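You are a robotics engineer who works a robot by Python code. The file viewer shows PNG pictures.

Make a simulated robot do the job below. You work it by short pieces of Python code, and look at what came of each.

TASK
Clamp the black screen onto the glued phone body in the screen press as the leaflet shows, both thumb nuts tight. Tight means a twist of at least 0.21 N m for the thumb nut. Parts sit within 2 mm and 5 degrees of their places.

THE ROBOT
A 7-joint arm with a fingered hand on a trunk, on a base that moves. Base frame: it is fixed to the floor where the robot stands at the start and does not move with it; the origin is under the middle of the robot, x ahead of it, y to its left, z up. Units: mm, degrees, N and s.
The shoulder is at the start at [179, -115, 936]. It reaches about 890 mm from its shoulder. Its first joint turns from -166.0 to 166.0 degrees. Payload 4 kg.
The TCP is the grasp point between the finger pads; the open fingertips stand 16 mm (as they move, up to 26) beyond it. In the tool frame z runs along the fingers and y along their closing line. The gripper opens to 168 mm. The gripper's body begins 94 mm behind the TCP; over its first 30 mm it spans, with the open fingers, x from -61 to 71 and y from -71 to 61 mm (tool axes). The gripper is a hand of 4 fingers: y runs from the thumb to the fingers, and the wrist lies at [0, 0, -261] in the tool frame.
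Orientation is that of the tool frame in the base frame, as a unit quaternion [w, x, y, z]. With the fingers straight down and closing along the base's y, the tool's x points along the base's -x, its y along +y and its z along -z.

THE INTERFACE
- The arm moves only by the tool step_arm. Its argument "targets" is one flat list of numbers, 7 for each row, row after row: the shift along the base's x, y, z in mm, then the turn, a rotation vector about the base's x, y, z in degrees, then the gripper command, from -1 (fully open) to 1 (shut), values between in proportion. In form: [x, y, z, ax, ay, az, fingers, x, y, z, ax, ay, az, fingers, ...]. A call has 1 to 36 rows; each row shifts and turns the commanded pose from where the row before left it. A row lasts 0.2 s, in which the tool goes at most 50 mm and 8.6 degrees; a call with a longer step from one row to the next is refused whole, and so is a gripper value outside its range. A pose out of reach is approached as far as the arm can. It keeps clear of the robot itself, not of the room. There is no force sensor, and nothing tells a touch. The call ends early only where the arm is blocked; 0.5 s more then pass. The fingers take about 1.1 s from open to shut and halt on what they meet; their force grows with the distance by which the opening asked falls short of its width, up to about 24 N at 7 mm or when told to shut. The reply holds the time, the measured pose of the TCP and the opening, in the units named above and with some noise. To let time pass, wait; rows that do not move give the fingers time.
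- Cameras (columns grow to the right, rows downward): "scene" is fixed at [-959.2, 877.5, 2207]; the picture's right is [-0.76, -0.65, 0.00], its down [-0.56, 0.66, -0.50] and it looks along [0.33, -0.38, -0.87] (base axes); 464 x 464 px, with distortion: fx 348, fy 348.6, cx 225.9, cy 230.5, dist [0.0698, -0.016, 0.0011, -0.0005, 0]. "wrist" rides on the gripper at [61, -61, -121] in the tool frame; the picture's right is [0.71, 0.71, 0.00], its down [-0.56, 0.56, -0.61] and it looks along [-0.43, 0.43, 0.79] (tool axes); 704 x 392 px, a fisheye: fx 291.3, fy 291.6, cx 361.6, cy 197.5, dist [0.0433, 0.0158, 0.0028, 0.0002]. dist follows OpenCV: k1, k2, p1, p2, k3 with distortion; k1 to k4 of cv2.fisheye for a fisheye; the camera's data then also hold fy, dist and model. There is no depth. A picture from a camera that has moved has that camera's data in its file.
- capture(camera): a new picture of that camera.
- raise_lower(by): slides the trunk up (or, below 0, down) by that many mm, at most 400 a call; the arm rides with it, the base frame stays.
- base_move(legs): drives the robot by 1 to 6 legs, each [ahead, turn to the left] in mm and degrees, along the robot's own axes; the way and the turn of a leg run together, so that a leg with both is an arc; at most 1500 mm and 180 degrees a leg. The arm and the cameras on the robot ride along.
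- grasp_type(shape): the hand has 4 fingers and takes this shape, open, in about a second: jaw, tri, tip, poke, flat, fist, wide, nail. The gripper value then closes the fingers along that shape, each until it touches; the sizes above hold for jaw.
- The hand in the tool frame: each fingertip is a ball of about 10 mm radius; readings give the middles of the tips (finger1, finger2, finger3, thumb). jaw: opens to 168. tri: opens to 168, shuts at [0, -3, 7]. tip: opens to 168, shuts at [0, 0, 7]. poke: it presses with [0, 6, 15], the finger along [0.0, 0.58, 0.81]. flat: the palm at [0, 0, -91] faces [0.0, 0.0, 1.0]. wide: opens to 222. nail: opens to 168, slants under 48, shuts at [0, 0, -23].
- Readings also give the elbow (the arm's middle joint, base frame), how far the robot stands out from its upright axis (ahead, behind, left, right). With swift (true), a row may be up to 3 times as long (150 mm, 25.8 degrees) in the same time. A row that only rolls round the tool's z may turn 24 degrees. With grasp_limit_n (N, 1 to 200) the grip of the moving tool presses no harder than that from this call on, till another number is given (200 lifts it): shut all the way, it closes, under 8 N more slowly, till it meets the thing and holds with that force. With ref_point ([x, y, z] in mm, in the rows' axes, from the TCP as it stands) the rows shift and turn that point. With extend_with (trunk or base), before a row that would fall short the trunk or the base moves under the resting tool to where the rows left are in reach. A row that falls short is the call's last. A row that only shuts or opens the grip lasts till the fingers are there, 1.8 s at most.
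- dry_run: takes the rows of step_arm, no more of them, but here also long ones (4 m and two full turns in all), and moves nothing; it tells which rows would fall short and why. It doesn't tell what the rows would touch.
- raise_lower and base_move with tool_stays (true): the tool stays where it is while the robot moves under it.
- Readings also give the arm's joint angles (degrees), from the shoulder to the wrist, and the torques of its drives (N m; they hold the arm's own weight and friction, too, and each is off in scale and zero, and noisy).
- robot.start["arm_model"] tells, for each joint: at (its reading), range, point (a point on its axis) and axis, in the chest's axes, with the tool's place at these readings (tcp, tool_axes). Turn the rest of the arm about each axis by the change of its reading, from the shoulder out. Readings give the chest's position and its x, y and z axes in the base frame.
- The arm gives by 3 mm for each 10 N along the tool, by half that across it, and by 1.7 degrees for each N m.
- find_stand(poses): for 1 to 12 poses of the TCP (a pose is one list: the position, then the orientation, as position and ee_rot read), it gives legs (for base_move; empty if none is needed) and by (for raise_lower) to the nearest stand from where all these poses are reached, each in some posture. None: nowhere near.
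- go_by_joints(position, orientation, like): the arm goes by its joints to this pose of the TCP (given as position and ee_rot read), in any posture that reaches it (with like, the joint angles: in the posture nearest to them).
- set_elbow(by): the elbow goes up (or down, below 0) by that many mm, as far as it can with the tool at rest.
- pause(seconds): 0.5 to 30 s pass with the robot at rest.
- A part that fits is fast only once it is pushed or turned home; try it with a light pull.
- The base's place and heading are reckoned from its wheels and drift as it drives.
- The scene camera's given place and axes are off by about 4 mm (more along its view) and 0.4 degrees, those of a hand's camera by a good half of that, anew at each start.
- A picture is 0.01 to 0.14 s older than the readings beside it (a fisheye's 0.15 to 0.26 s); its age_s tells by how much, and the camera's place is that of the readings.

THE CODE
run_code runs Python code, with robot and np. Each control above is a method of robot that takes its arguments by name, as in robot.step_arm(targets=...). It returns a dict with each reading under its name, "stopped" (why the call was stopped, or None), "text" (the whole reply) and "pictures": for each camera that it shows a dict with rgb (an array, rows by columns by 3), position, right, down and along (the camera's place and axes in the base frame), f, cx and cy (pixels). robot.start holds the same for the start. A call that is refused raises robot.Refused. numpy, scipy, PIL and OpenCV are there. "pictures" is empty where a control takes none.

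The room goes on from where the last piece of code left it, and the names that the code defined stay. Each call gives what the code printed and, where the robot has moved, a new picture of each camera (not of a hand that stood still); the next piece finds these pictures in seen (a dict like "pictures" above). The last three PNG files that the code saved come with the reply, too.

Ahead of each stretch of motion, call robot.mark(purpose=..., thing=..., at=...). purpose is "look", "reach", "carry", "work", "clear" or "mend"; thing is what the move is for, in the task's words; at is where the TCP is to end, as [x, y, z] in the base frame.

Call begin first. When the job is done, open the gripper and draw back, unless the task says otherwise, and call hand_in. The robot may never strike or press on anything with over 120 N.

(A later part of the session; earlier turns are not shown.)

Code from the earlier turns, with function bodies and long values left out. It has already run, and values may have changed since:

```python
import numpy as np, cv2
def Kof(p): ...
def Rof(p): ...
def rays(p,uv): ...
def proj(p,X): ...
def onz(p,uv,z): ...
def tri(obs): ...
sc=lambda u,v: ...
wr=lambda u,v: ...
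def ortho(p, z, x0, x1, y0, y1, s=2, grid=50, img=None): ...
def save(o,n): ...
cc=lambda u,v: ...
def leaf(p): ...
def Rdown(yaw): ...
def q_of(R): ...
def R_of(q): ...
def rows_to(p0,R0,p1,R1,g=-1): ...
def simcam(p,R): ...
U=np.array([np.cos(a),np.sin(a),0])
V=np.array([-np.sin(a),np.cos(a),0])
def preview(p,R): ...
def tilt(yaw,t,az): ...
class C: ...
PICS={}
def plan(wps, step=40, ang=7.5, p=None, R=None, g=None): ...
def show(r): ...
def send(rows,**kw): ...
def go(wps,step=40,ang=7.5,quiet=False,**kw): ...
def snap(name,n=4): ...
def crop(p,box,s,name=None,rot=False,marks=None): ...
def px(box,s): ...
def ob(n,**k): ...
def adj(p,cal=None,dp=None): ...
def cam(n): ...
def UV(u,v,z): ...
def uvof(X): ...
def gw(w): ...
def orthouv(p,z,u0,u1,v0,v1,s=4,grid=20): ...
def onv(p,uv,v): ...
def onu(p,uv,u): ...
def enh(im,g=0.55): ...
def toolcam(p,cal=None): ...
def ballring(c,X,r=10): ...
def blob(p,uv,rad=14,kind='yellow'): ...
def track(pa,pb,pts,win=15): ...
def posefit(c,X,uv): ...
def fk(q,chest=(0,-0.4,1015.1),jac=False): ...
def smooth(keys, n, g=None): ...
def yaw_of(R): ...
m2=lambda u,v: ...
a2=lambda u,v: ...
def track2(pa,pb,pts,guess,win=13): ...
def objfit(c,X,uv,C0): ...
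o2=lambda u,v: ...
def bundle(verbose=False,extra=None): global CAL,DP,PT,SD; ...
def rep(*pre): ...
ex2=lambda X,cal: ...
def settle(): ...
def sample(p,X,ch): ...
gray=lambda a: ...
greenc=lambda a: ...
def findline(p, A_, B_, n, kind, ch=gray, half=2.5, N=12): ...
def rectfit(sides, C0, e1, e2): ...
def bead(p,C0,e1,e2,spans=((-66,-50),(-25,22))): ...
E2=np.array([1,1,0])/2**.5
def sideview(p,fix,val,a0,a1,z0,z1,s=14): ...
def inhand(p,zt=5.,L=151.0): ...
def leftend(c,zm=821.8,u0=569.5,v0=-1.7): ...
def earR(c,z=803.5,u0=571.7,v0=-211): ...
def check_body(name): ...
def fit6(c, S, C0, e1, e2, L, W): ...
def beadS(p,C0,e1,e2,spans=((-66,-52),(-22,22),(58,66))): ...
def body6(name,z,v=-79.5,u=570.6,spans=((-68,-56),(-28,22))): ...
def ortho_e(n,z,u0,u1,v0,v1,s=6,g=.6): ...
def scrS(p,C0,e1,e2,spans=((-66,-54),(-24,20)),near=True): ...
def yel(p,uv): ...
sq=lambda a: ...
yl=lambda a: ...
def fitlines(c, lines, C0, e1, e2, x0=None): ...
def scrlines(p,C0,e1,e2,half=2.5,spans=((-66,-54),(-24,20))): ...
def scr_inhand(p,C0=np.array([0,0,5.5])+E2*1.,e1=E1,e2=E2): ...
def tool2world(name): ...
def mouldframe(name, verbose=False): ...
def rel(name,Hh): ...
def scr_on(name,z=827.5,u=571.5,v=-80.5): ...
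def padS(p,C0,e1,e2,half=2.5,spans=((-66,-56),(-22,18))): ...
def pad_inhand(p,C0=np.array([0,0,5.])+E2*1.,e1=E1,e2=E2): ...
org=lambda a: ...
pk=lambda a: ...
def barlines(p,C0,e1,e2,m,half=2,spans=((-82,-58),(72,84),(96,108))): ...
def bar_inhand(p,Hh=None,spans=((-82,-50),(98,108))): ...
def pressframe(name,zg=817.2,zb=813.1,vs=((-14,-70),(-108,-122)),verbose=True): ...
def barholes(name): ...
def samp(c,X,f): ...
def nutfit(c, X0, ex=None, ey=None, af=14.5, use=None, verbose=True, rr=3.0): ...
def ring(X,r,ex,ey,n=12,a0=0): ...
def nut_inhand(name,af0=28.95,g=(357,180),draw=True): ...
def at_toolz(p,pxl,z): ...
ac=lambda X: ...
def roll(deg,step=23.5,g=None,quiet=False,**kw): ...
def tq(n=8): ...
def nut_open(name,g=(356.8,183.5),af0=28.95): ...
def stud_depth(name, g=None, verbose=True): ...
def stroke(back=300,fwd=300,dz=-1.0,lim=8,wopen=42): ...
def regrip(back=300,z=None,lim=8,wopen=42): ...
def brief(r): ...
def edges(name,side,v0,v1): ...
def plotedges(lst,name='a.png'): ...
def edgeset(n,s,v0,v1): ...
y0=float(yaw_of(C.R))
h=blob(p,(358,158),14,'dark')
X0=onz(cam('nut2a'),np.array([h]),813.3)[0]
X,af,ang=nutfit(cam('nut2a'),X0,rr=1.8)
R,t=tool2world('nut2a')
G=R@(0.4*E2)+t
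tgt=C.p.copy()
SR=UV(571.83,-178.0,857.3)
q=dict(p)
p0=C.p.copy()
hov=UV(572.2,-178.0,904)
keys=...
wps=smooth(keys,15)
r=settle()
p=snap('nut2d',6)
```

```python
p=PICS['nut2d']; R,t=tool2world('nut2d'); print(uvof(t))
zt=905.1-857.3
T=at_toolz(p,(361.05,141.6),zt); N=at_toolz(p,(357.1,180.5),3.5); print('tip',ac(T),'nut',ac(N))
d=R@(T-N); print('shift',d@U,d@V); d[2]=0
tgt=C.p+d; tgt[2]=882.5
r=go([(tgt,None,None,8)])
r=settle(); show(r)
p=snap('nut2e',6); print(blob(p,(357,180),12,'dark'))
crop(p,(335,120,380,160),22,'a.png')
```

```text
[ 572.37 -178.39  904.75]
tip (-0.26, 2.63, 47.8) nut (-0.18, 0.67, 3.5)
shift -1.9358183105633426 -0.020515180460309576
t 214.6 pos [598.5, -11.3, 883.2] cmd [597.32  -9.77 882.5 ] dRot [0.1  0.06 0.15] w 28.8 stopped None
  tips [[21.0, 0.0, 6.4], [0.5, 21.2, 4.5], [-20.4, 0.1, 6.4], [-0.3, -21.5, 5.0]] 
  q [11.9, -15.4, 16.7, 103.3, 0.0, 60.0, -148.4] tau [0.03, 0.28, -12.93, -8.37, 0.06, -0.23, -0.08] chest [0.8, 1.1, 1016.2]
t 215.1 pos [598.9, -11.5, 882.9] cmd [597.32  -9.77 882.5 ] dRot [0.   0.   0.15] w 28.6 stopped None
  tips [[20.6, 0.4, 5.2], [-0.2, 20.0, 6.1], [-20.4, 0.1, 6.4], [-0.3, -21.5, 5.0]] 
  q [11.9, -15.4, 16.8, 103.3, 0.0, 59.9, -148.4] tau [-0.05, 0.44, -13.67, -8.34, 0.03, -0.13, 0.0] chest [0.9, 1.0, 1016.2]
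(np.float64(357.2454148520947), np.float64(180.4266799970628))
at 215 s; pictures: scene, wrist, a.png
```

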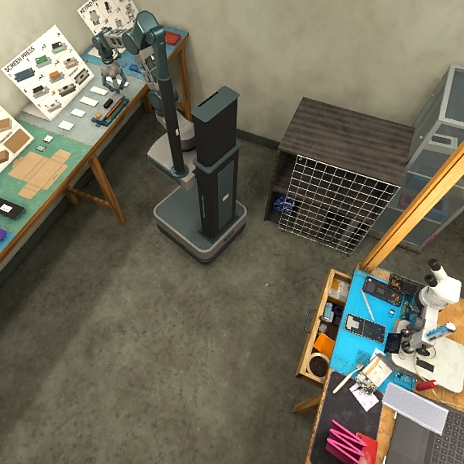

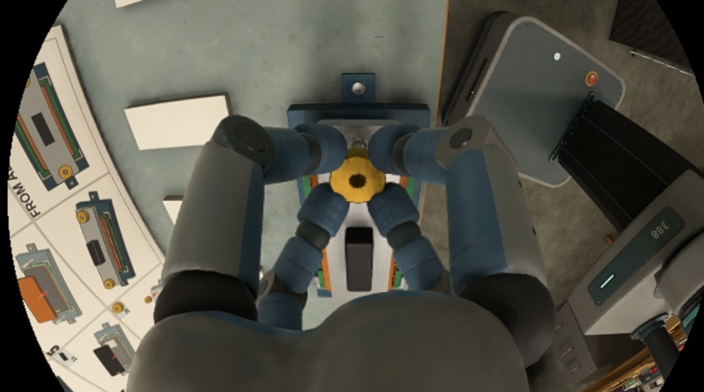

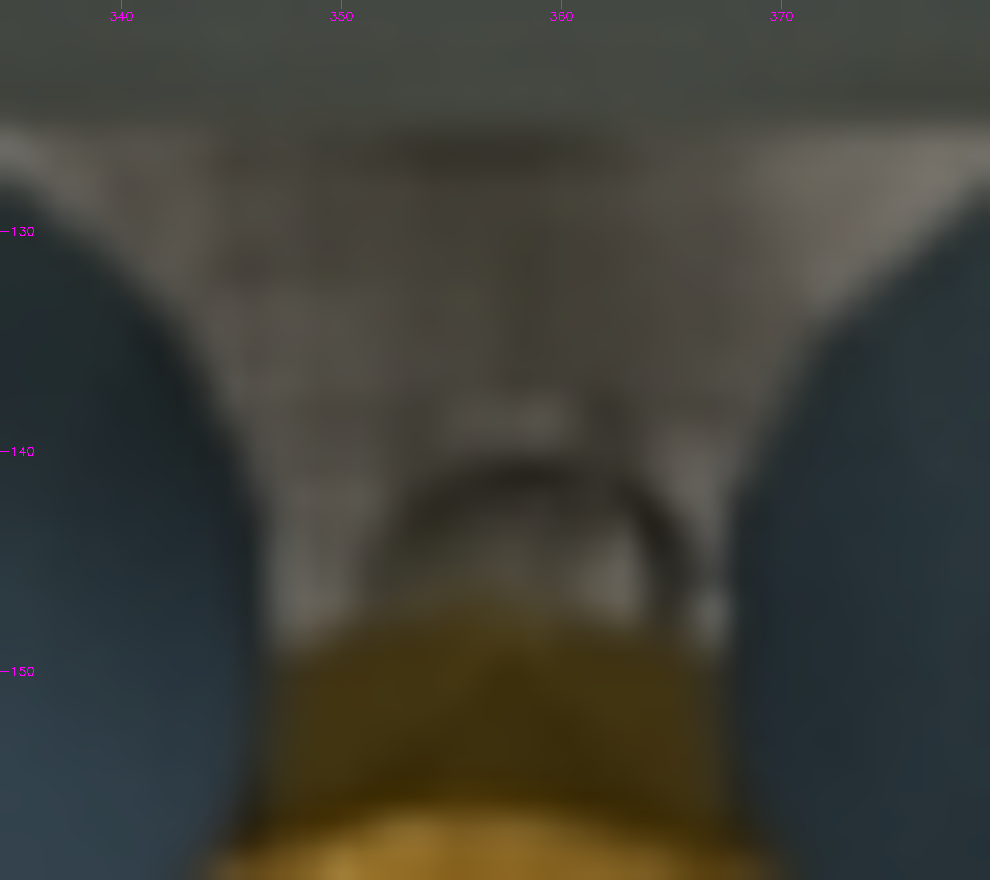

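```python
H1=at_toolz(PICS['nut2d'],(361.8,130.2),905.1-840.7); H2=at_toolz(PICS['nut2e'],(358.6,146.8),883.4-840.7); print(ac(H1),ac(H2))
T2=T+H2-H1; N=at_toolz(PICS['nut2e'],(357.25,180.4),3.5); print('tip',ac(T2),'nut',ac(N))
R,t=tool2world('nut2e'); d=R@(T2-N); d[2]=0; print('shift',d@U,d@V)
tgt=C.p+0.8*d; tgt[2]=871.0
r=go([(tgt+[0,0,4.5],None,None,4),(tgt,None,None,1.5)])
r=settle(); show(r)
p=snap('nut2f'); print(blob(p,(357,180),12,'dark'))
crop(p,(320,130,395,210),11,'a.png')
```

```text
(-0.75, 3.11, 64.4) (0.85, 1.09, 42.7)
tip (1.34, 0.61, 26.1) nut (-0.25, 0.75, 3.5)
shift 0.13001838819498426 1.5947459951420482
t 216.5 pos [597.2, -9.5, 870.6] cmd [597.06  -8.52 871.  ] dRot [0.   0.   0.15] w 28.9 stopped None
  tips [[20.6, 0.4, 5.2], [0.1, 20.3, 4.5], [-20.4, 0.1, 6.4], [-0.3, -21.5, 5.0]] 
  q [11.9, -15.6, 17.6, 104.7, 0.1, 57.6, -148.2] tau [-0.39, -0.02, -13.71, -7.55, -0.27, 0.05, 0.0] chest [0.9, 1.0, 1016.2]
t 217.0 pos [597.2, -9.4, 870.7] cmd [597.06  -8.52 871.  ] dRot [0.   0.   0.15] w 28.9 stopped None
  tips [[20.6, 0.4, 5.2], [0.1, 20.3, 4.5], [-20.4, 0.1, 6.4], [0.6, -22.9, 5.5]] 
  q [11.9, -15.7, 17.6, 104.7, 0.1, 57.6, -148.2] tau [-0.23, 0.03, -13.34, -7.65, -0.18, 0.14, -0.02] chest [1.0, 1.0, 1016.2]
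(np.float64(356.9485251365578), np.float64(180.63117427092996))
at 217 s; pictures: scene, wrist, a.png
```

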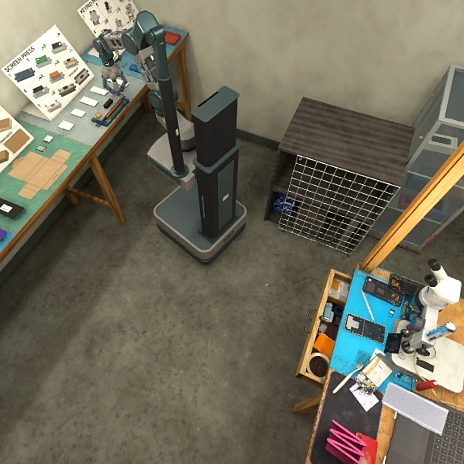

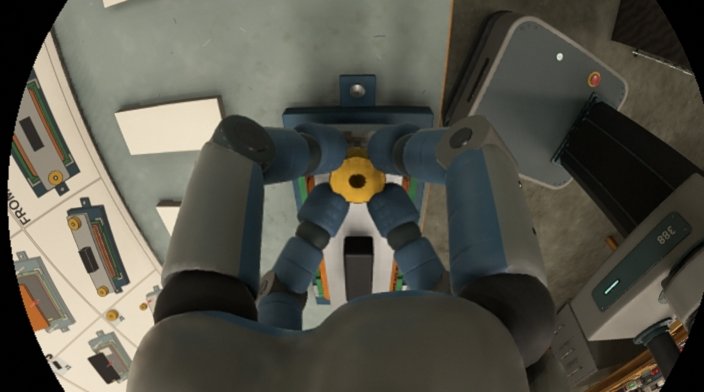

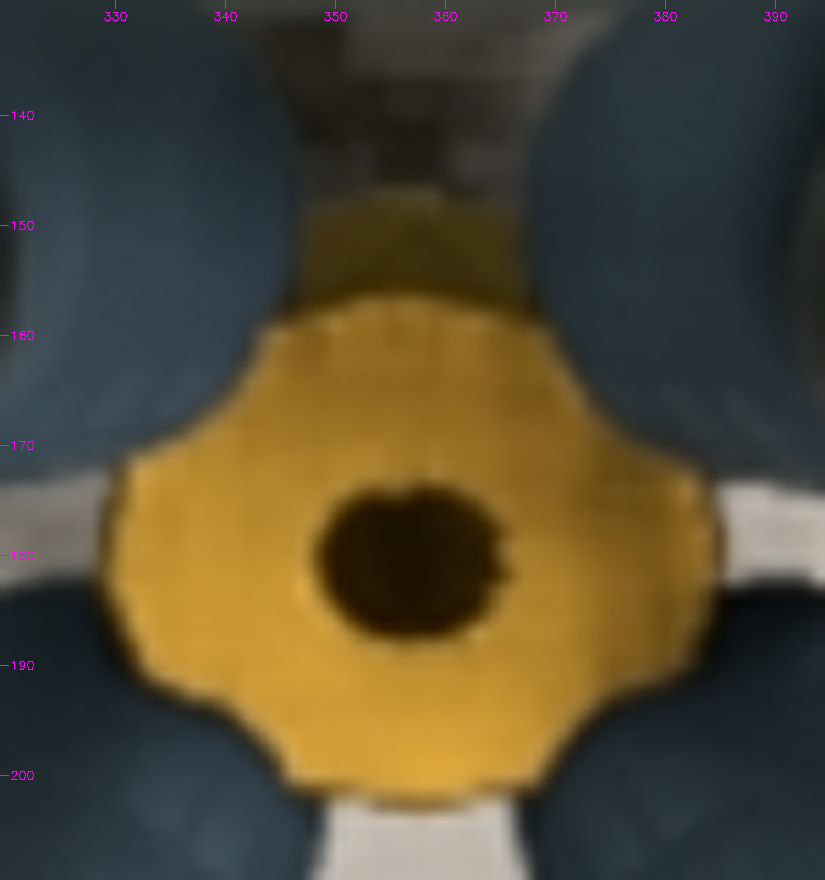

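```python
tgt=C.p.copy(); tgt[2]=863.0
r=go([(tgt,None,None,2.7)],quiet=True); brief(r)
if r['joint torques'][2]<-12.6:
    for z in (861.0,859.5):
        tgt[2]=z; r=go([(tgt,None,None,2.0)],quiet=True); brief(r)
        if r['joint torques'][2]>-12.4: break
r=settle(); brief(r); print(C.p)
p=snap('nut2g'); stud_depth('nut2g')
crop(p,(320,130,395,210),11,'a.png')
```

```text
t 218.1 pos [598.1, -9.4, 863.2] lag 0.15 w 28.9 q7 -148.2 tau [-0.24, -0.12, -13.39, -7.52, -0.35, 0.03, 0.0]
t 218.8 pos [596.2, -9.7, 863.1] lag 0.15 w 29.0 q7 -148.2 tau [-0.57, -0.39, -13.24, -7.31, -0.35, 0.04, -0.01]
t 219.5 pos [596.1, -9.7, 862.8] lag 0.15 w 29.6 q7 -148.2 tau [-0.82, -0.7, -12.3, -6.52, -0.51, 0.16, -0.04]
t 220.0 pos [596.1, -9.6, 862.8] lag 0.15 w 29.2 q7 -148.2 tau [-0.75, -0.6, -12.26, -6.4, -0.76, 0.17, 0.02]
[597.06  -8.52 859.5 ]
nut2g nut px [356.77 180.61] af 27.47 ang -5.2 stud px [356.69 178.66] tip below top 1.73
at 220 s; pictures: scene, wrist, a.png
```

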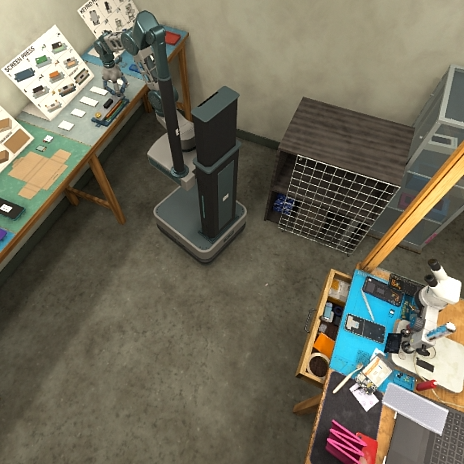

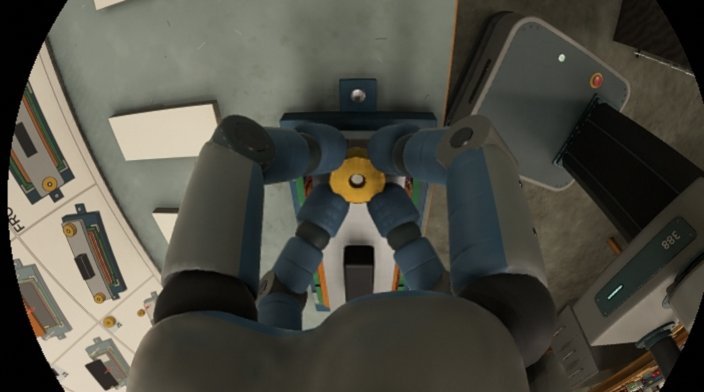

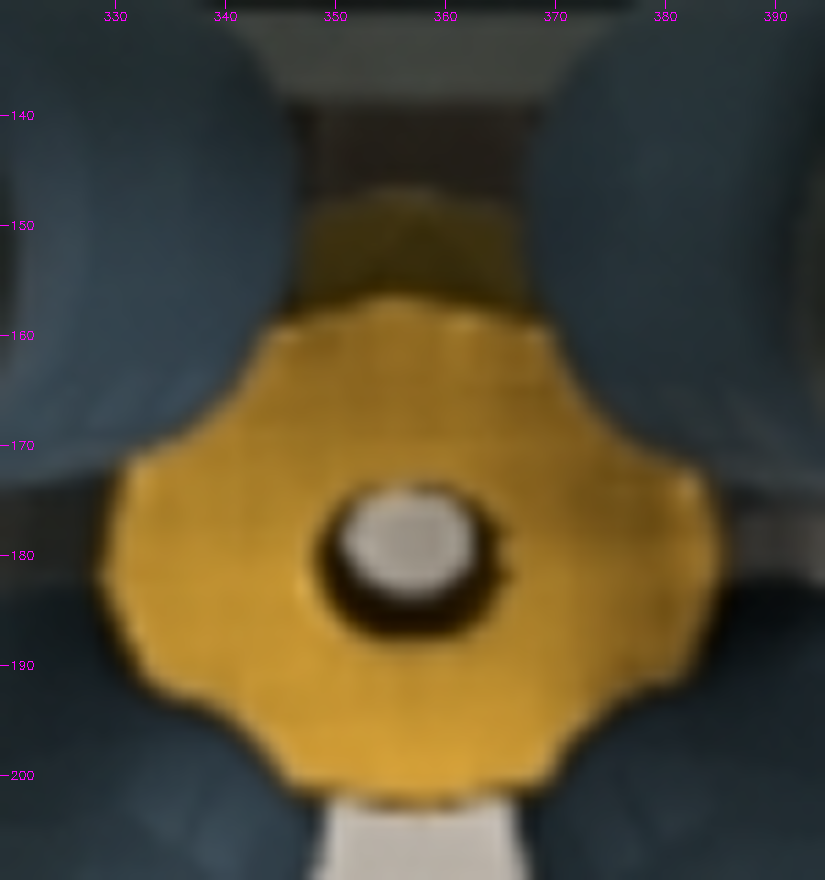

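```python
robot.mark(purpose='work',thing='second thumb nut',at=[float(C.p[0]),float(C.p[1]),858.3])
r=roll(-300,quiet=True); brief(r)
def regrip(back=300,dp=None,lim=8,wopen=42):
    # open, roll back, close; a small shift rides on the opening
    if dp is None: go([(None,None,gw(wopen))],quiet=True)
    else:
        go([(None,None,gw(wopen))],quiet=True); go([(C.p+dp,None,None)],quiet=True)
    roll(back,quiet=True)
    return go([(None,None,gw(20))],grasp_limit_n=lim,quiet=True)
r=regrip(300,-0.4*V+[0,0,-1.0]); brief(r)
r=roll(-300,quiet=True); brief(r)
r=settle(); brief(r)
p=snap('nut2h'); stud_depth('nut2h')
crop(p,(320,130,395,215),11,'a.png')
```

```text
t 223.1 pos [597.2, -11.0, 861.9] lag 0.15 w 29.6 q7 136.3 tau [-1.37, -0.52, -13.07, -5.33, -0.78, 0.56, 0.03]
t 228.6 pos [597.6, -9.9, 858.6] lag 0.15 w 34.8 q7 -148.2 tau [-0.31, 0.41, -13.85, -8.01, 0.04, -0.12, -0.02]
t 231.7 pos [597.3, -10.3, 859.4] lag -0.11 w 32.8 q7 136.3 tau [-0.61, -0.19, -16.4, -8.17, -0.25, 0.21, -0.03]
t 232.2 pos [597.3, -10.2, 859.4] lag 0.15 w 32.8 q7 136.0 tau [-0.52, -0.96, -16.36, -8.58, -0.52, 0.23, -0.04]
nut2h nut px [357.06 183.24] af 28.37 ang 0.0 stud px [357.26 182.95] tip below top 0.27
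at 232 s; pictures: scene, wrist, a.png
```

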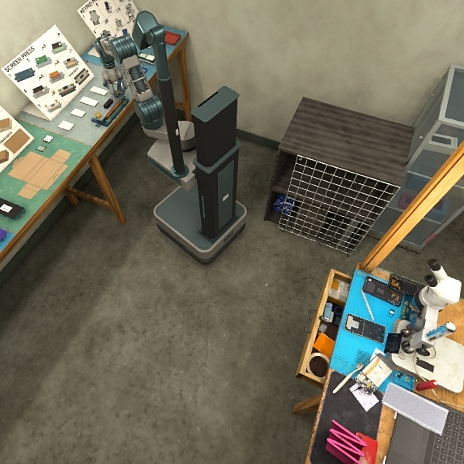

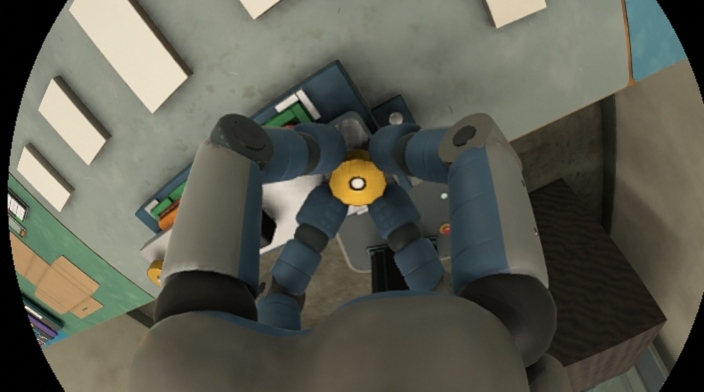

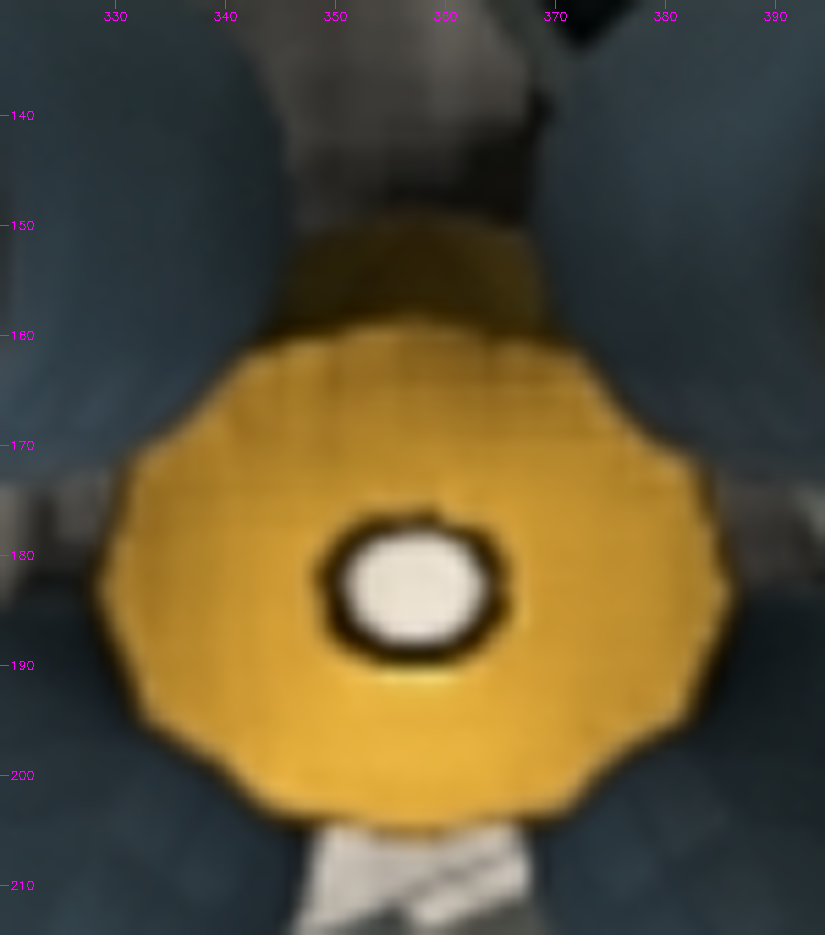

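```python
r=regrip(300); brief(r)
r=roll(-300,quiet=True); brief(r)
r=regrip(300); brief(r)
for a in (160,140):
    r=roll(-a,quiet=True); brief(r)
    if abs(r['joint torques'][6])>0.13: break
r=settle(); brief(r)
p=snap('nut2i'); stud_depth('nut2i')
crop(p,(320,130,395,215),11,'a.png')
```

```text
t 237.7 pos [596.9, -10.3, 859.9] lag 0.31 w 33.7 q7 -148.6 tau [-0.23, 0.1, -13.35, -7.89, -0.24, -0.19, 0.01]
t 241.5 pos [596.8, -10.6, 859.4] lag 0.40 w 33.3 q7 135.9 tau [-0.91, 0.27, -15.52, -7.97, -0.27, 0.01, 0.06]
t 247.5 pos [597.2, -9.7, 859.1] lag 0.05 w 31.5 q7 -148.5 tau [0.12, 0.34, -14.1, -8.01, -0.22, -0.19, 0.01]
t 249.4 pos [599.8, -10.8, 859.4] lag -0.30 w 31.1 q7 2.7 tau [-0.2, 1.09, -13.91, -6.17, 0.04, 0.93, 0.07]
t 251.1 pos [597.6, -11.1, 858.6] lag 0.30 w 31.2 q7 136.3 tau [-0.8, -1.37, -16.16, -10.31, -0.66, -0.12, 0.01]
t 251.6 pos [597.7, -11.1, 858.6] lag 0.15 w 31.2 q7 136.3 tau [-0.83, -0.73, -16.9, -9.96, -0.67, -0.35, 0.0]
nut2i nut px [356.5  179.67] af 27.74 ang -1.1 stud px [356.52 181.64] tip below top -1.76
at 252 s; pictures: scene, wrist, a.png
```

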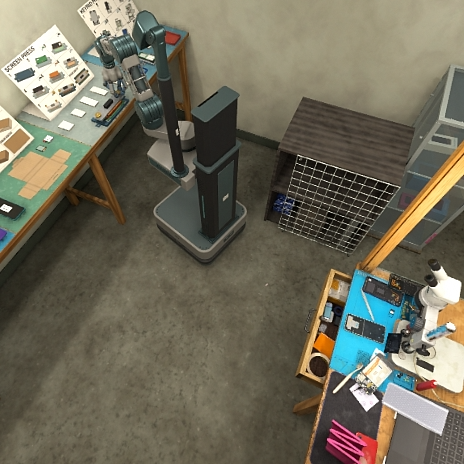

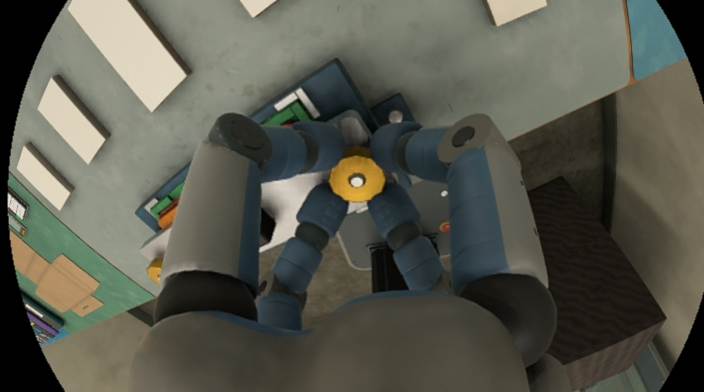

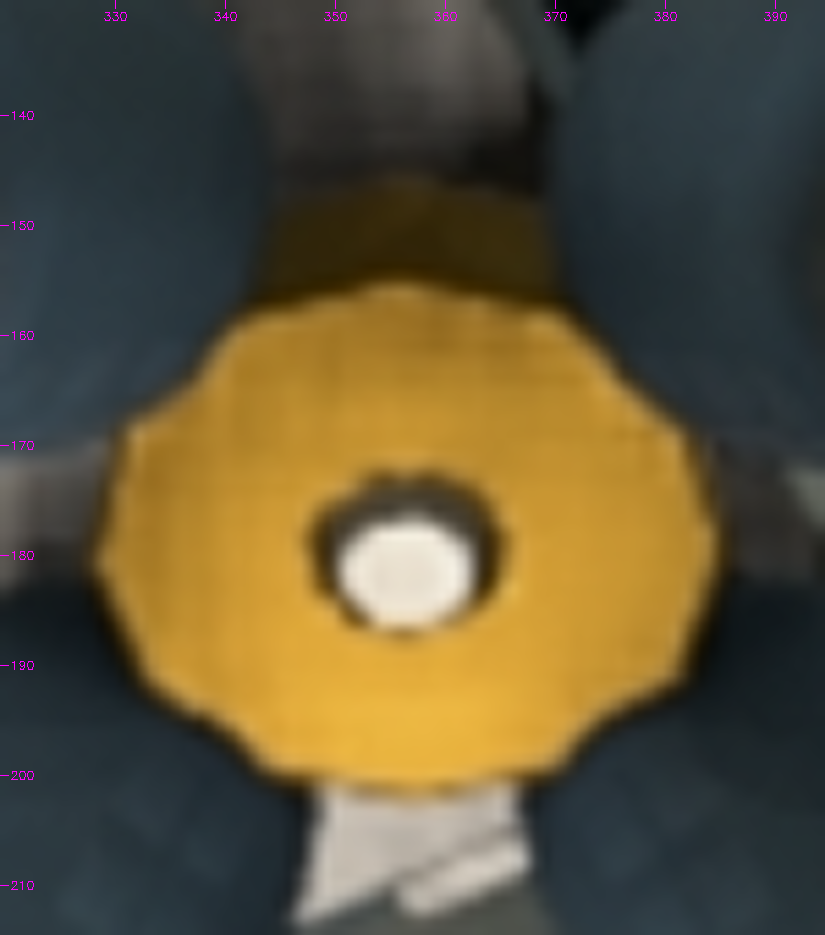

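```python
r=regrip(300,np.array([0,0,-0.6]),lim=12); brief(r)
tot=0
for i in range(6):
    r=roll(-50,step=17,quiet=True); tot+=50; print(tot,end=' '); brief(r)
    if abs(r['joint torques'][6])>0.13: break
rs=[settle() for i in range(2)]; print([x['joint torques'][6] for x in rs])
p=snap('nut2j'); stud_depth('nut2j')
crop(p,(320,130,395,215),11,'a.png')
```

```text
t 257.4 pos [598.2, -10.2, 859.5] lag -0.11 w 28.8 q7 -148.0 tau [-0.07, 0.36, -13.76, -7.85, -0.21, 0.12, -0.03]
50 t 258.5 pos [598.2, -9.6, 858.9] lag -0.11 w 25.8 q7 -101.4 tau [0.57, 1.19, -12.64, -7.24, 0.66, 0.4, -0.04]
100 t 259.6 pos [598.6, -9.7, 858.6] lag -0.13 w 26.4 q7 -54.3 tau [0.33, 1.21, -12.88, -6.82, 0.63, 0.53, 0.08]
150 t 260.7 pos [598.6, -10.0, 858.5] lag -0.24 w 26.4 q7 -7.0 tau [-0.03, 1.21, -12.9, -5.33, 0.17, 0.93, 0.02]
200 t 261.6 pos [597.0, -11.5, 859.6] lag -0.23 w 26.4 q7 40.5 tau [-0.6, 0.58, -13.15, -5.2, -0.25, 1.28, 0.09]
250 t 262.6 pos [596.7, -11.5, 859.4] lag -0.30 w 26.4 q7 88.1 tau [-0.71, 0.51, -14.78, -6.35, 0.04, 0.65, 0.14]
[0.09, 0.07]
nut2j nut px [357.4  179.04] af 27.15 ang -9.1 stud px [357.53 182.18] tip below top -2.79
at 264 s; pictures: scene, wrist, a.png
```

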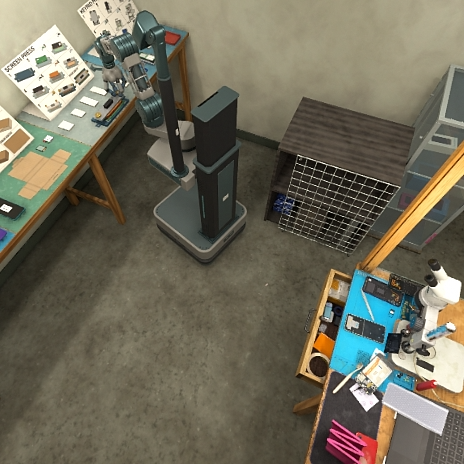

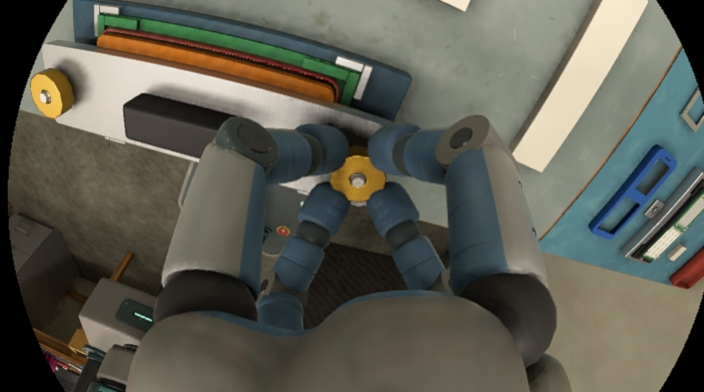

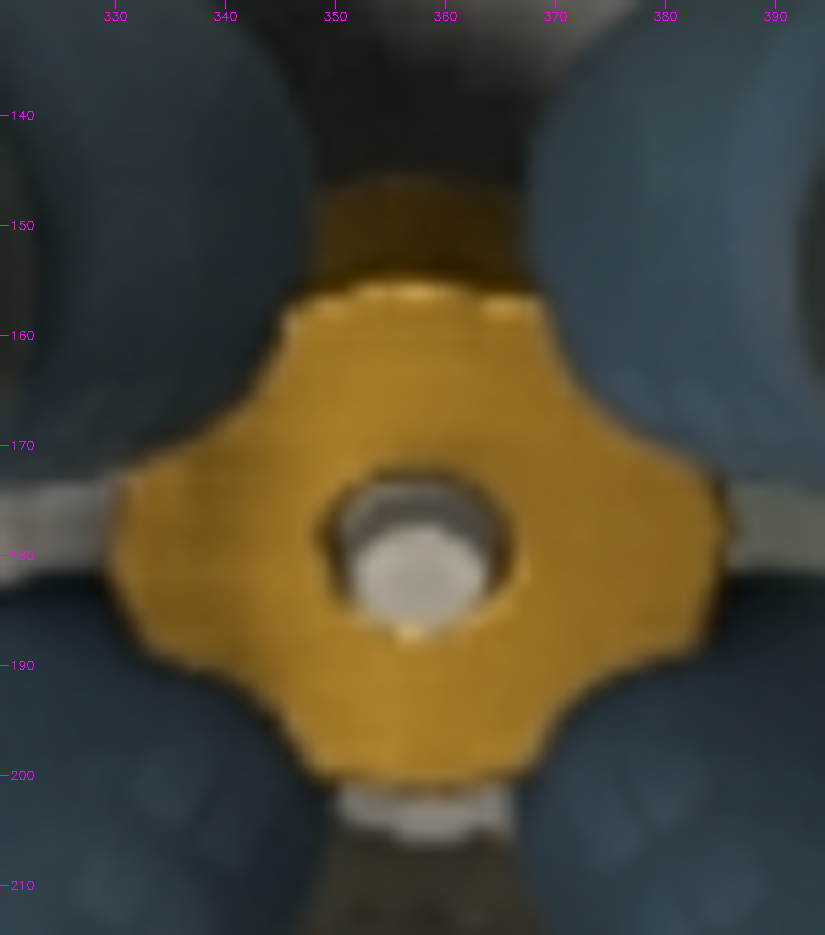

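```python
for i in range(3):
    r=roll(-20,step=10,quiet=True); tot+=20; print(tot,end=' '); brief(r)
    if abs(r['joint torques'][6])>0.3: break
rs=[settle() for i in range(2)]; print([x['joint torques'][6] for x in rs])
p=snap('nut2k'); stud_depth('nut2k')
crop(p,(320,130,395,215),11,'a.png')
```

```text
270 t 267.1 pos [596.6, -11.5, 859.5] lag 0.17 w 25.9 q7 107.1 tau [-0.53, 0.71, -14.12, -6.57, -0.19, 0.37, 0.13]
290 t 267.9 pos [596.5, -11.4, 859.5] lag 0.25 w 25.8 q7 126.3 tau [-0.41, 0.84, -14.27, -7.35, 0.11, 0.57, 0.12]
310 t 268.7 pos [597.4, -10.3, 859.8] lag 0.22 w 25.8 q7 145.6 tau [-0.65, 0.71, -14.65, -7.21, 0.0, 0.65, 0.15]
[0.1, 0.07]
nut2k nut px [357.23 178.87] af 27.14 ang -9.8 stud px [357.18 182.2 ] tip below top -2.96
at 270 s; pictures: scene, wrist, a.png
```

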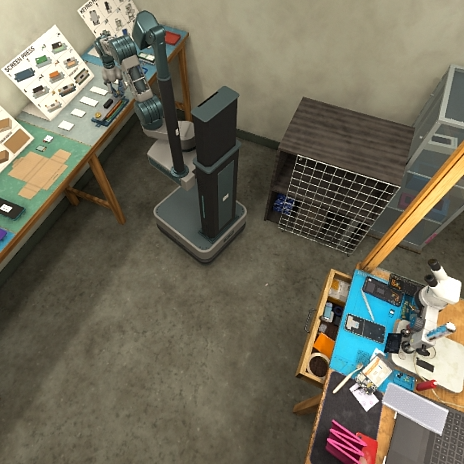

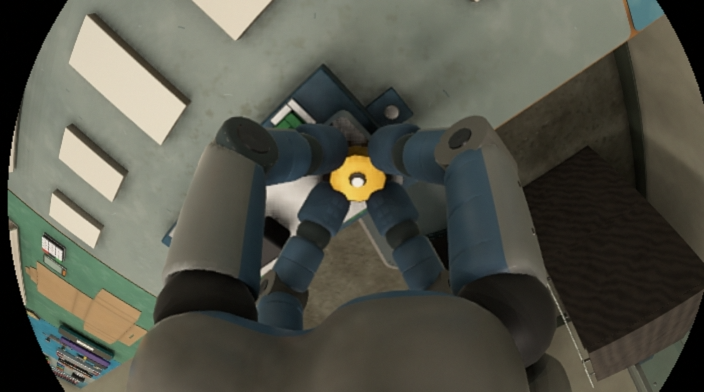

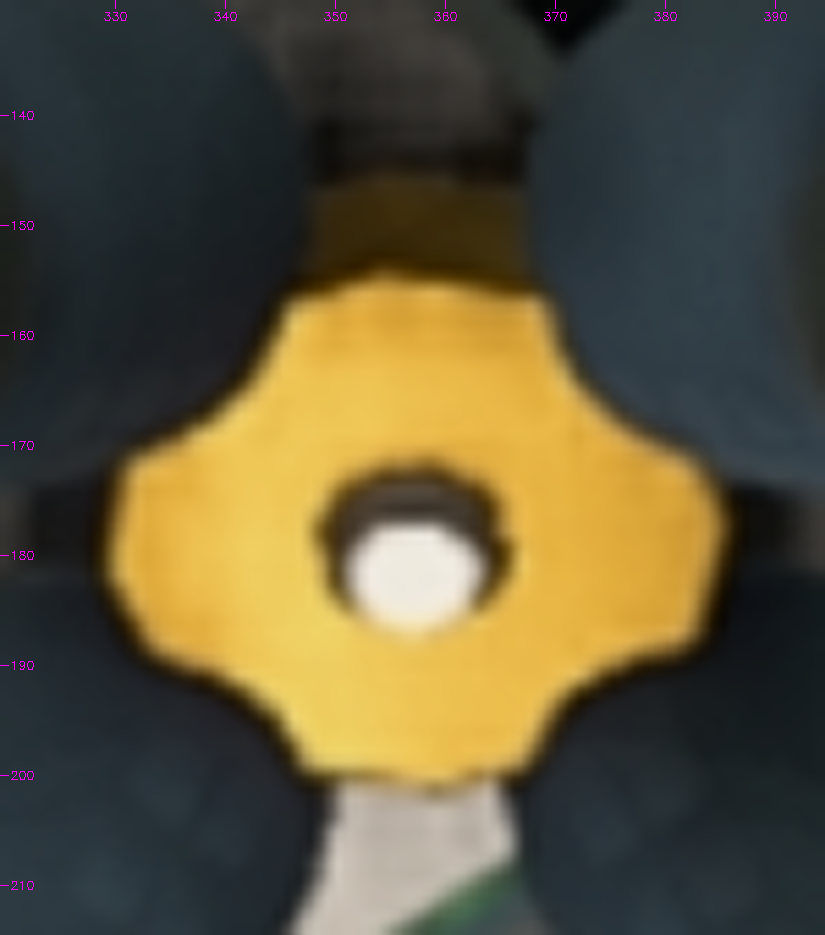

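```python
c=cam('nut1u'); h=onz(c,np.array([(358.5,149.5)]),855.2)[0]
X,af,ang=nutfit(c,h,rr=1.8); print('flat yaw mod 30',(16.4+ang)%30)
yL=60+(16.4+ang)%30; yL=yL+30 if yL<75 else yL; print(yL)
PR=C.p.copy(); PL=np.array([540.1,178.69,857.6]); y0=61.7-310
print(PR,float(yaw_of(C.R)))
def smooth2(keys,n,g=None):
    return [(w[0],w[1],w[2],60,25.5) for w in smooth(keys,n,g)]
def hop(P0,P1,y0,y1,n=16,h=36):
    d=P1-P0; up=np.array([0,0,1.])
    keys=[(0,P0,y0),(0.125,P0+up*20,y0+(y1-y0)*0.09),(0.25,P0+d*0.06+up*(h-3),y0+(y1-y0)*0.225),(0.5,P0+d*0.5+up*h,y0+(y1-y0)*0.5),(0.75,P0+d*0.96+up*(h-5),y0+(y1-y0)*0.78),(0.875,P1+up*14,y0+(y1-y0)*0.91),(1,P1,y1)]
    return smooth2(keys,n)
wps=hop(PR,PL,y0,yL)
rows,_,_,_=plan(wps); rows=np.array(rows); print(rows.round(1)); print([np.round(uvof(w[0])).tolist() for w in wps])
print(robot.dry_run(targets=[float(x) for x in rows.ravel()])['text'])
```

```text
centre [540.54 181.07 855.2 ] uv [569.67  21.08 855.2 ] across flats 28.13 flat normal 3.8 rms 0.17 n 120
flat yaw mod 30 20.22668682605584
80.22668682605584
[597.18  -8.9  857.9 ] 111.70000000000005
[[ 0.   0.  11.   0.   0.  13.1  0.8]
 [ 0.   0.   9.   0.   0.  16.4  0.8]
 [-1.1  3.5  8.1  0.   0.  21.   0.8]
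 [-2.3  7.7  4.9  0.   0.  23.3  0.8]
 [-4.1 13.6  1.2  0.   0.  22.4  0.8]
 [-6.5 21.3  0.9  0.   0.  22.5  0.8]
 [-7.4 24.5  0.5  0.   0.  22.6  0.8]
 [-7.1 23.2  0.2  0.   0.  22.7  0.8]
 [-7.4 24.2 -0.3  0.   0.  23.1  0.8]
 [-8.1 26.5 -1.   0.   0.  23.3  0.8]
 [-6.9 22.7 -1.6  0.   0.  23.1  0.8]
 [-3.9 12.9 -2.2  0.   0.  22.5  0.8]
 [-1.6  5.2 -7.2  0.   0.  22.5  0.8]
 [-0.7  2.3 -9.8  0.   0.  20.2  0.8]
 [ 0.   0.  -7.4  0.   0.  16.3  0.8]
 [ 0.   0.  -6.6  0.   0.  13.3  0.8]]
[[570.0, -177.0, 869.0], [570.0, -177.0, 878.0], [570.0, -173.0, 886.0], [570.0, -165.0, 891.0], [570.0, -151.0, 892.0], [570.0, -129.0, 893.0], [570.0, -103.0, 894.0], [569.0, -79.0, 894.0], [569.0, -54.0, 893.0], [569.0, -26.0, 892.0], [569.0, -2.0, 891.0], [569.0, 11.0, 889.0], [569.0, 17.0, 881.0], [569.0, 19.0, 872.0], [569.0, 19.0, 864.0], [569.0, 19.0, 858.0]]
every row is in reach
fingertips at the last pose, as now bent (base frame): [[537.0, 157.0, 853.0], [520.0, 181.0, 853.0], [543.0, 197.0, 853.0], [561.0, 174.0, 853.0]]
at 273 s; pictures: scene, wrist
```

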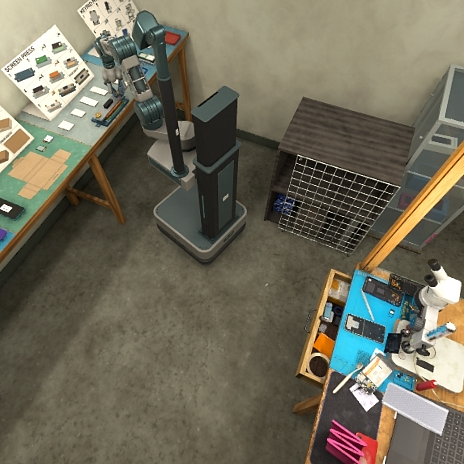

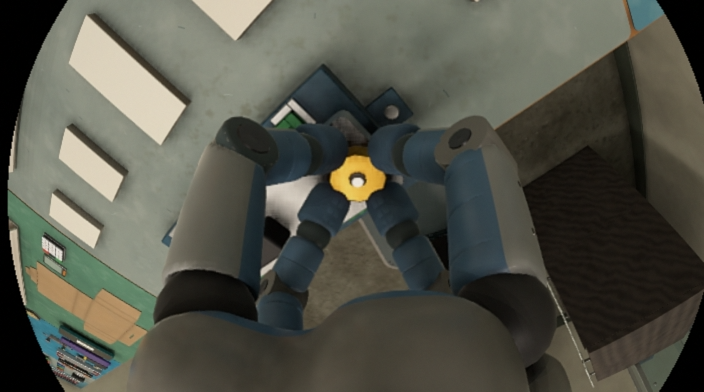

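```python
robot.mark(purpose='clear',thing='second thumb nut',at=[float(PR[0]),float(PR[1]),880.0])
r=go([(None,None,gw(46))],quiet=True)
robot.mark(purpose='reach',thing='first thumb nut',at=[float(x) for x in PL])
wps=hop(PR,PL+[0,0,2.5],y0,yL)+[(PL,None,None)]
r=go(wps,swift=True)
r=settle()
p=snap('nut1v'); stud_depth('nut1v')
crop(p,(300,110,420,230),7,'a.png')
```

```text
t 277.5 pos [541.0, 178.7, 859.4] cmd [540.1  178.69 857.6 ] dRot [-0.09 -0.07  0.53] w 48.2 stopped None
  tips [[31.7, -0.6, 5.9], [0.3, 31.7, 5.6], [-32.0, -0.2, 6.3], [-0.2, -33.0, 6.3]] 
  q [-3.1, -25.2, 15.5, 110.6, 0.1, 53.9, -142.5] tau [0.13, 0.78, -12.8, -7.97, 0.02, -0.07, 0.05] chest [0.3, 0.4, 1016.4]
nut1v nut px [358.36 182.02] af 27.71 ang 1.2 stud px [358.05 184.73] tip below top -2.44
at 278 s; pictures: scene, wrist, a.png
```

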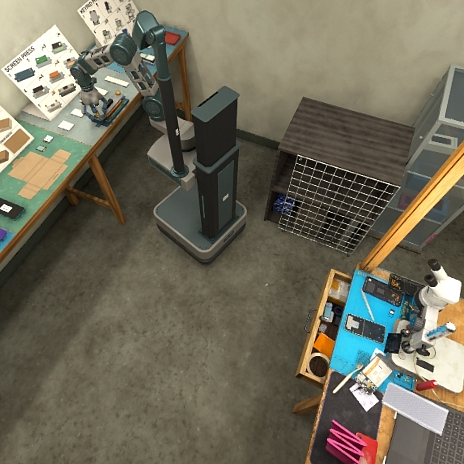

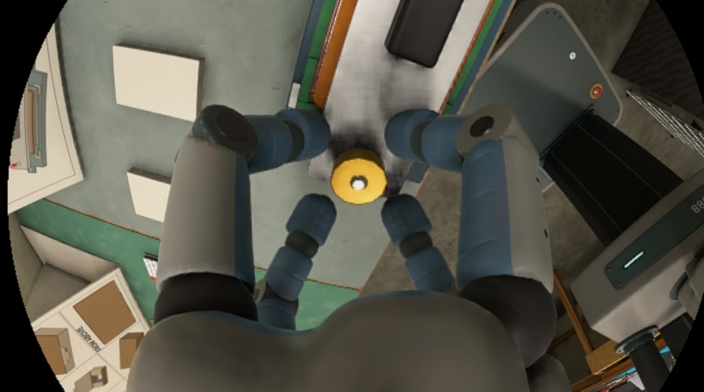

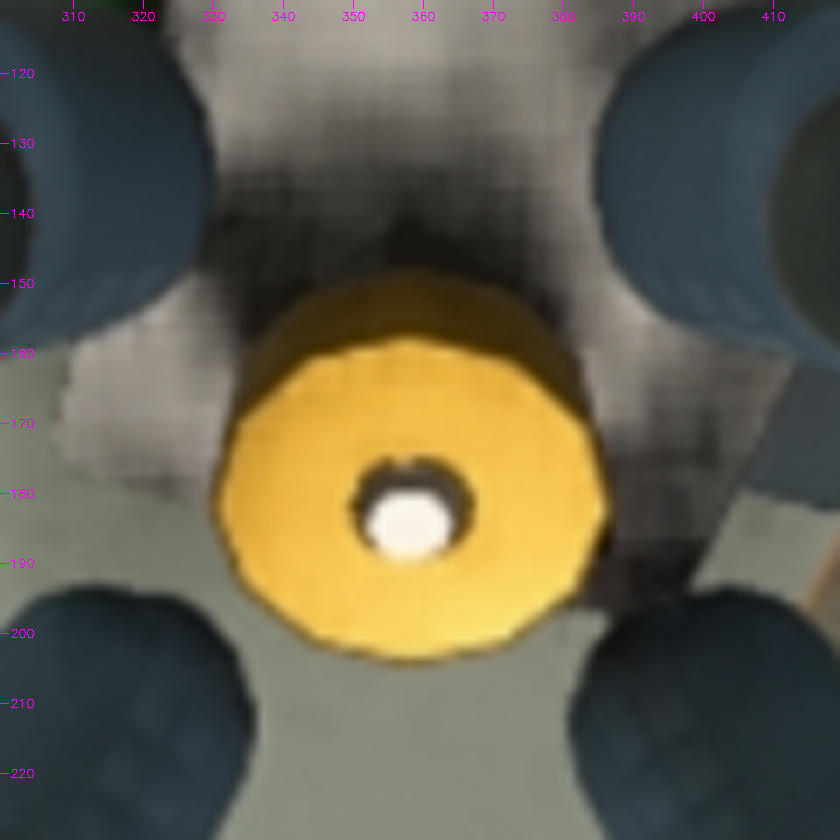

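```python
robot.mark(purpose='work',thing='first thumb nut',at=[float(x) for x in C.p])
r=go([(None,None,gw(20))],grasp_limit_n=12,quiet=True); brief(r)
tot=0
for a in (60,60,50,50,45,45):
    r=roll(-a,step=15,quiet=True); tot+=a; print(tot,end=' '); brief(r)
    if abs(r['joint torques'][6])>0.27: break
rs=[settle() for i in range(2)]; print([x['joint torques'][6] for x in rs])
p=snap('nut1w'); stud_depth('nut1w')
crop(p,(320,130,395,215),11,'a.png')
```

```text
t 279.2 pos [541.1, 178.7, 859.2] lag 0.21 w 25.8 q7 -142.2 tau [0.13, 0.7, -12.8, -7.63, -0.08, -0.04, -0.07]
60 t 280.5 pos [539.6, 177.8, 859.1] lag 0.28 w 25.6 q7 -86.5 tau [0.05, 1.26, -11.97, -7.85, 0.25, 0.45, 0.1]
120 t 281.7 pos [539.3, 178.2, 859.1] lag 0.37 w 25.7 q7 -30.3 tau [0.5, 2.16, -14.32, -10.16, 0.99, -0.47, 0.24]
170 t 283.0 pos [539.4, 178.2, 859.0] lag 1.07 w 26.0 q7 16.0 tau [1.27, 1.72, -13.16, -9.88, 1.12, -0.55, 0.45]
[0.59, 0.52]
nut1w nut px [359.06 183.65] af 27.89 ang -10.7 stud px [358.75 181.89] tip below top 1.58
at 284 s; pictures: scene, wrist, a.png
```

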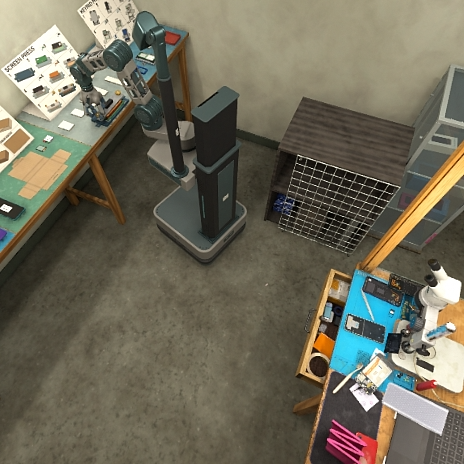

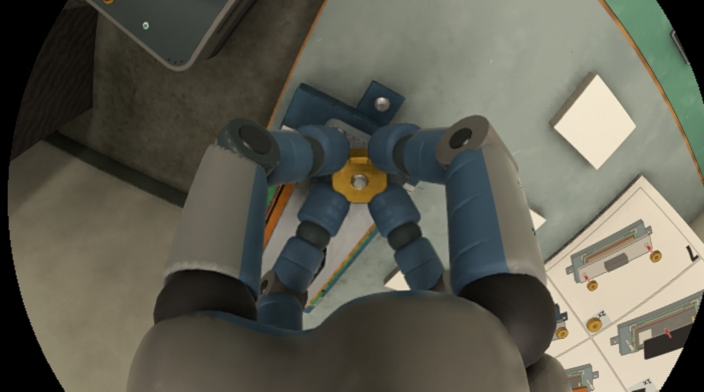

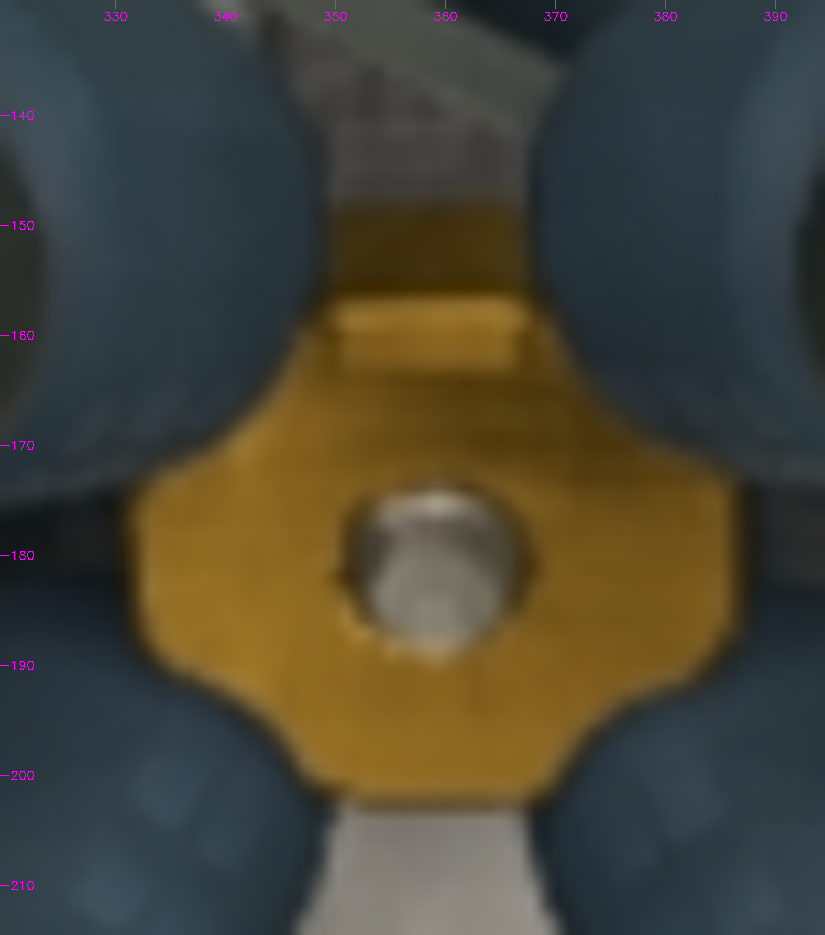

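```python
robot.mark(purpose='clear',thing='first thumb nut',at=[float(PL[0]),float(PL[1]),880.0])
r=go([(None,None,gw(46))],quiet=True); brief(r)
y0=float(yaw_of(C.R)); print(y0)
PR2=PR+np.array([0,0,-0.7])
robot.mark(purpose='reach',thing='second thumb nut',at=[float(x) for x in PR2])
wps=[(w[0],w[1],w[2],49.9,8.55) for w in hop(C.p.copy(),PR2+[0,0,2.5],y0,-33.8,n=12)]+[(PR2,None,None)]
r=go(wps)
r=settle()
p=snap('nut2l',6); stud_depth('nut2l')
crop(p,(300,110,420,230),7,'a.png')
save(ortho_e('nut2l',830,512,548,-180,10,9,.7),'b.png')
```

```text
t 285.2 pos [540.3, 178.3, 859.5] lag 0.10 w 47.2 q7 16.8 tau [-0.05, 0.46, -12.05, -7.38, -0.02, -0.05, -0.03]
-89.77331317394413
t 288.1 pos [598.6, -9.5, 858.8] cmd [597.18  -8.9  857.2 ] dRot [-0.04  0.25  0.08] w 47.2 stopped None
  tips [[33.1, -0.8, 6.0], [1.3, 32.5, 6.9], [-32.1, -0.3, 7.0], [0.1, -32.9, 5.8]] 
  q [-0.5, 2.2, 18.3, 106.3, 0.1, 55.7, -58.1] tau [0.22, 0.47, -13.46, -7.95, 0.08, -0.12, 0.05] chest [0.5, -0.4, 1015.4]
nut2l nut px [356.21 181.21] af 28.22 ang -1.1 stud px [356.55 182.32] tip below top -0.99
at 289 s; pictures: scene, wrist, a.png, b.png
```

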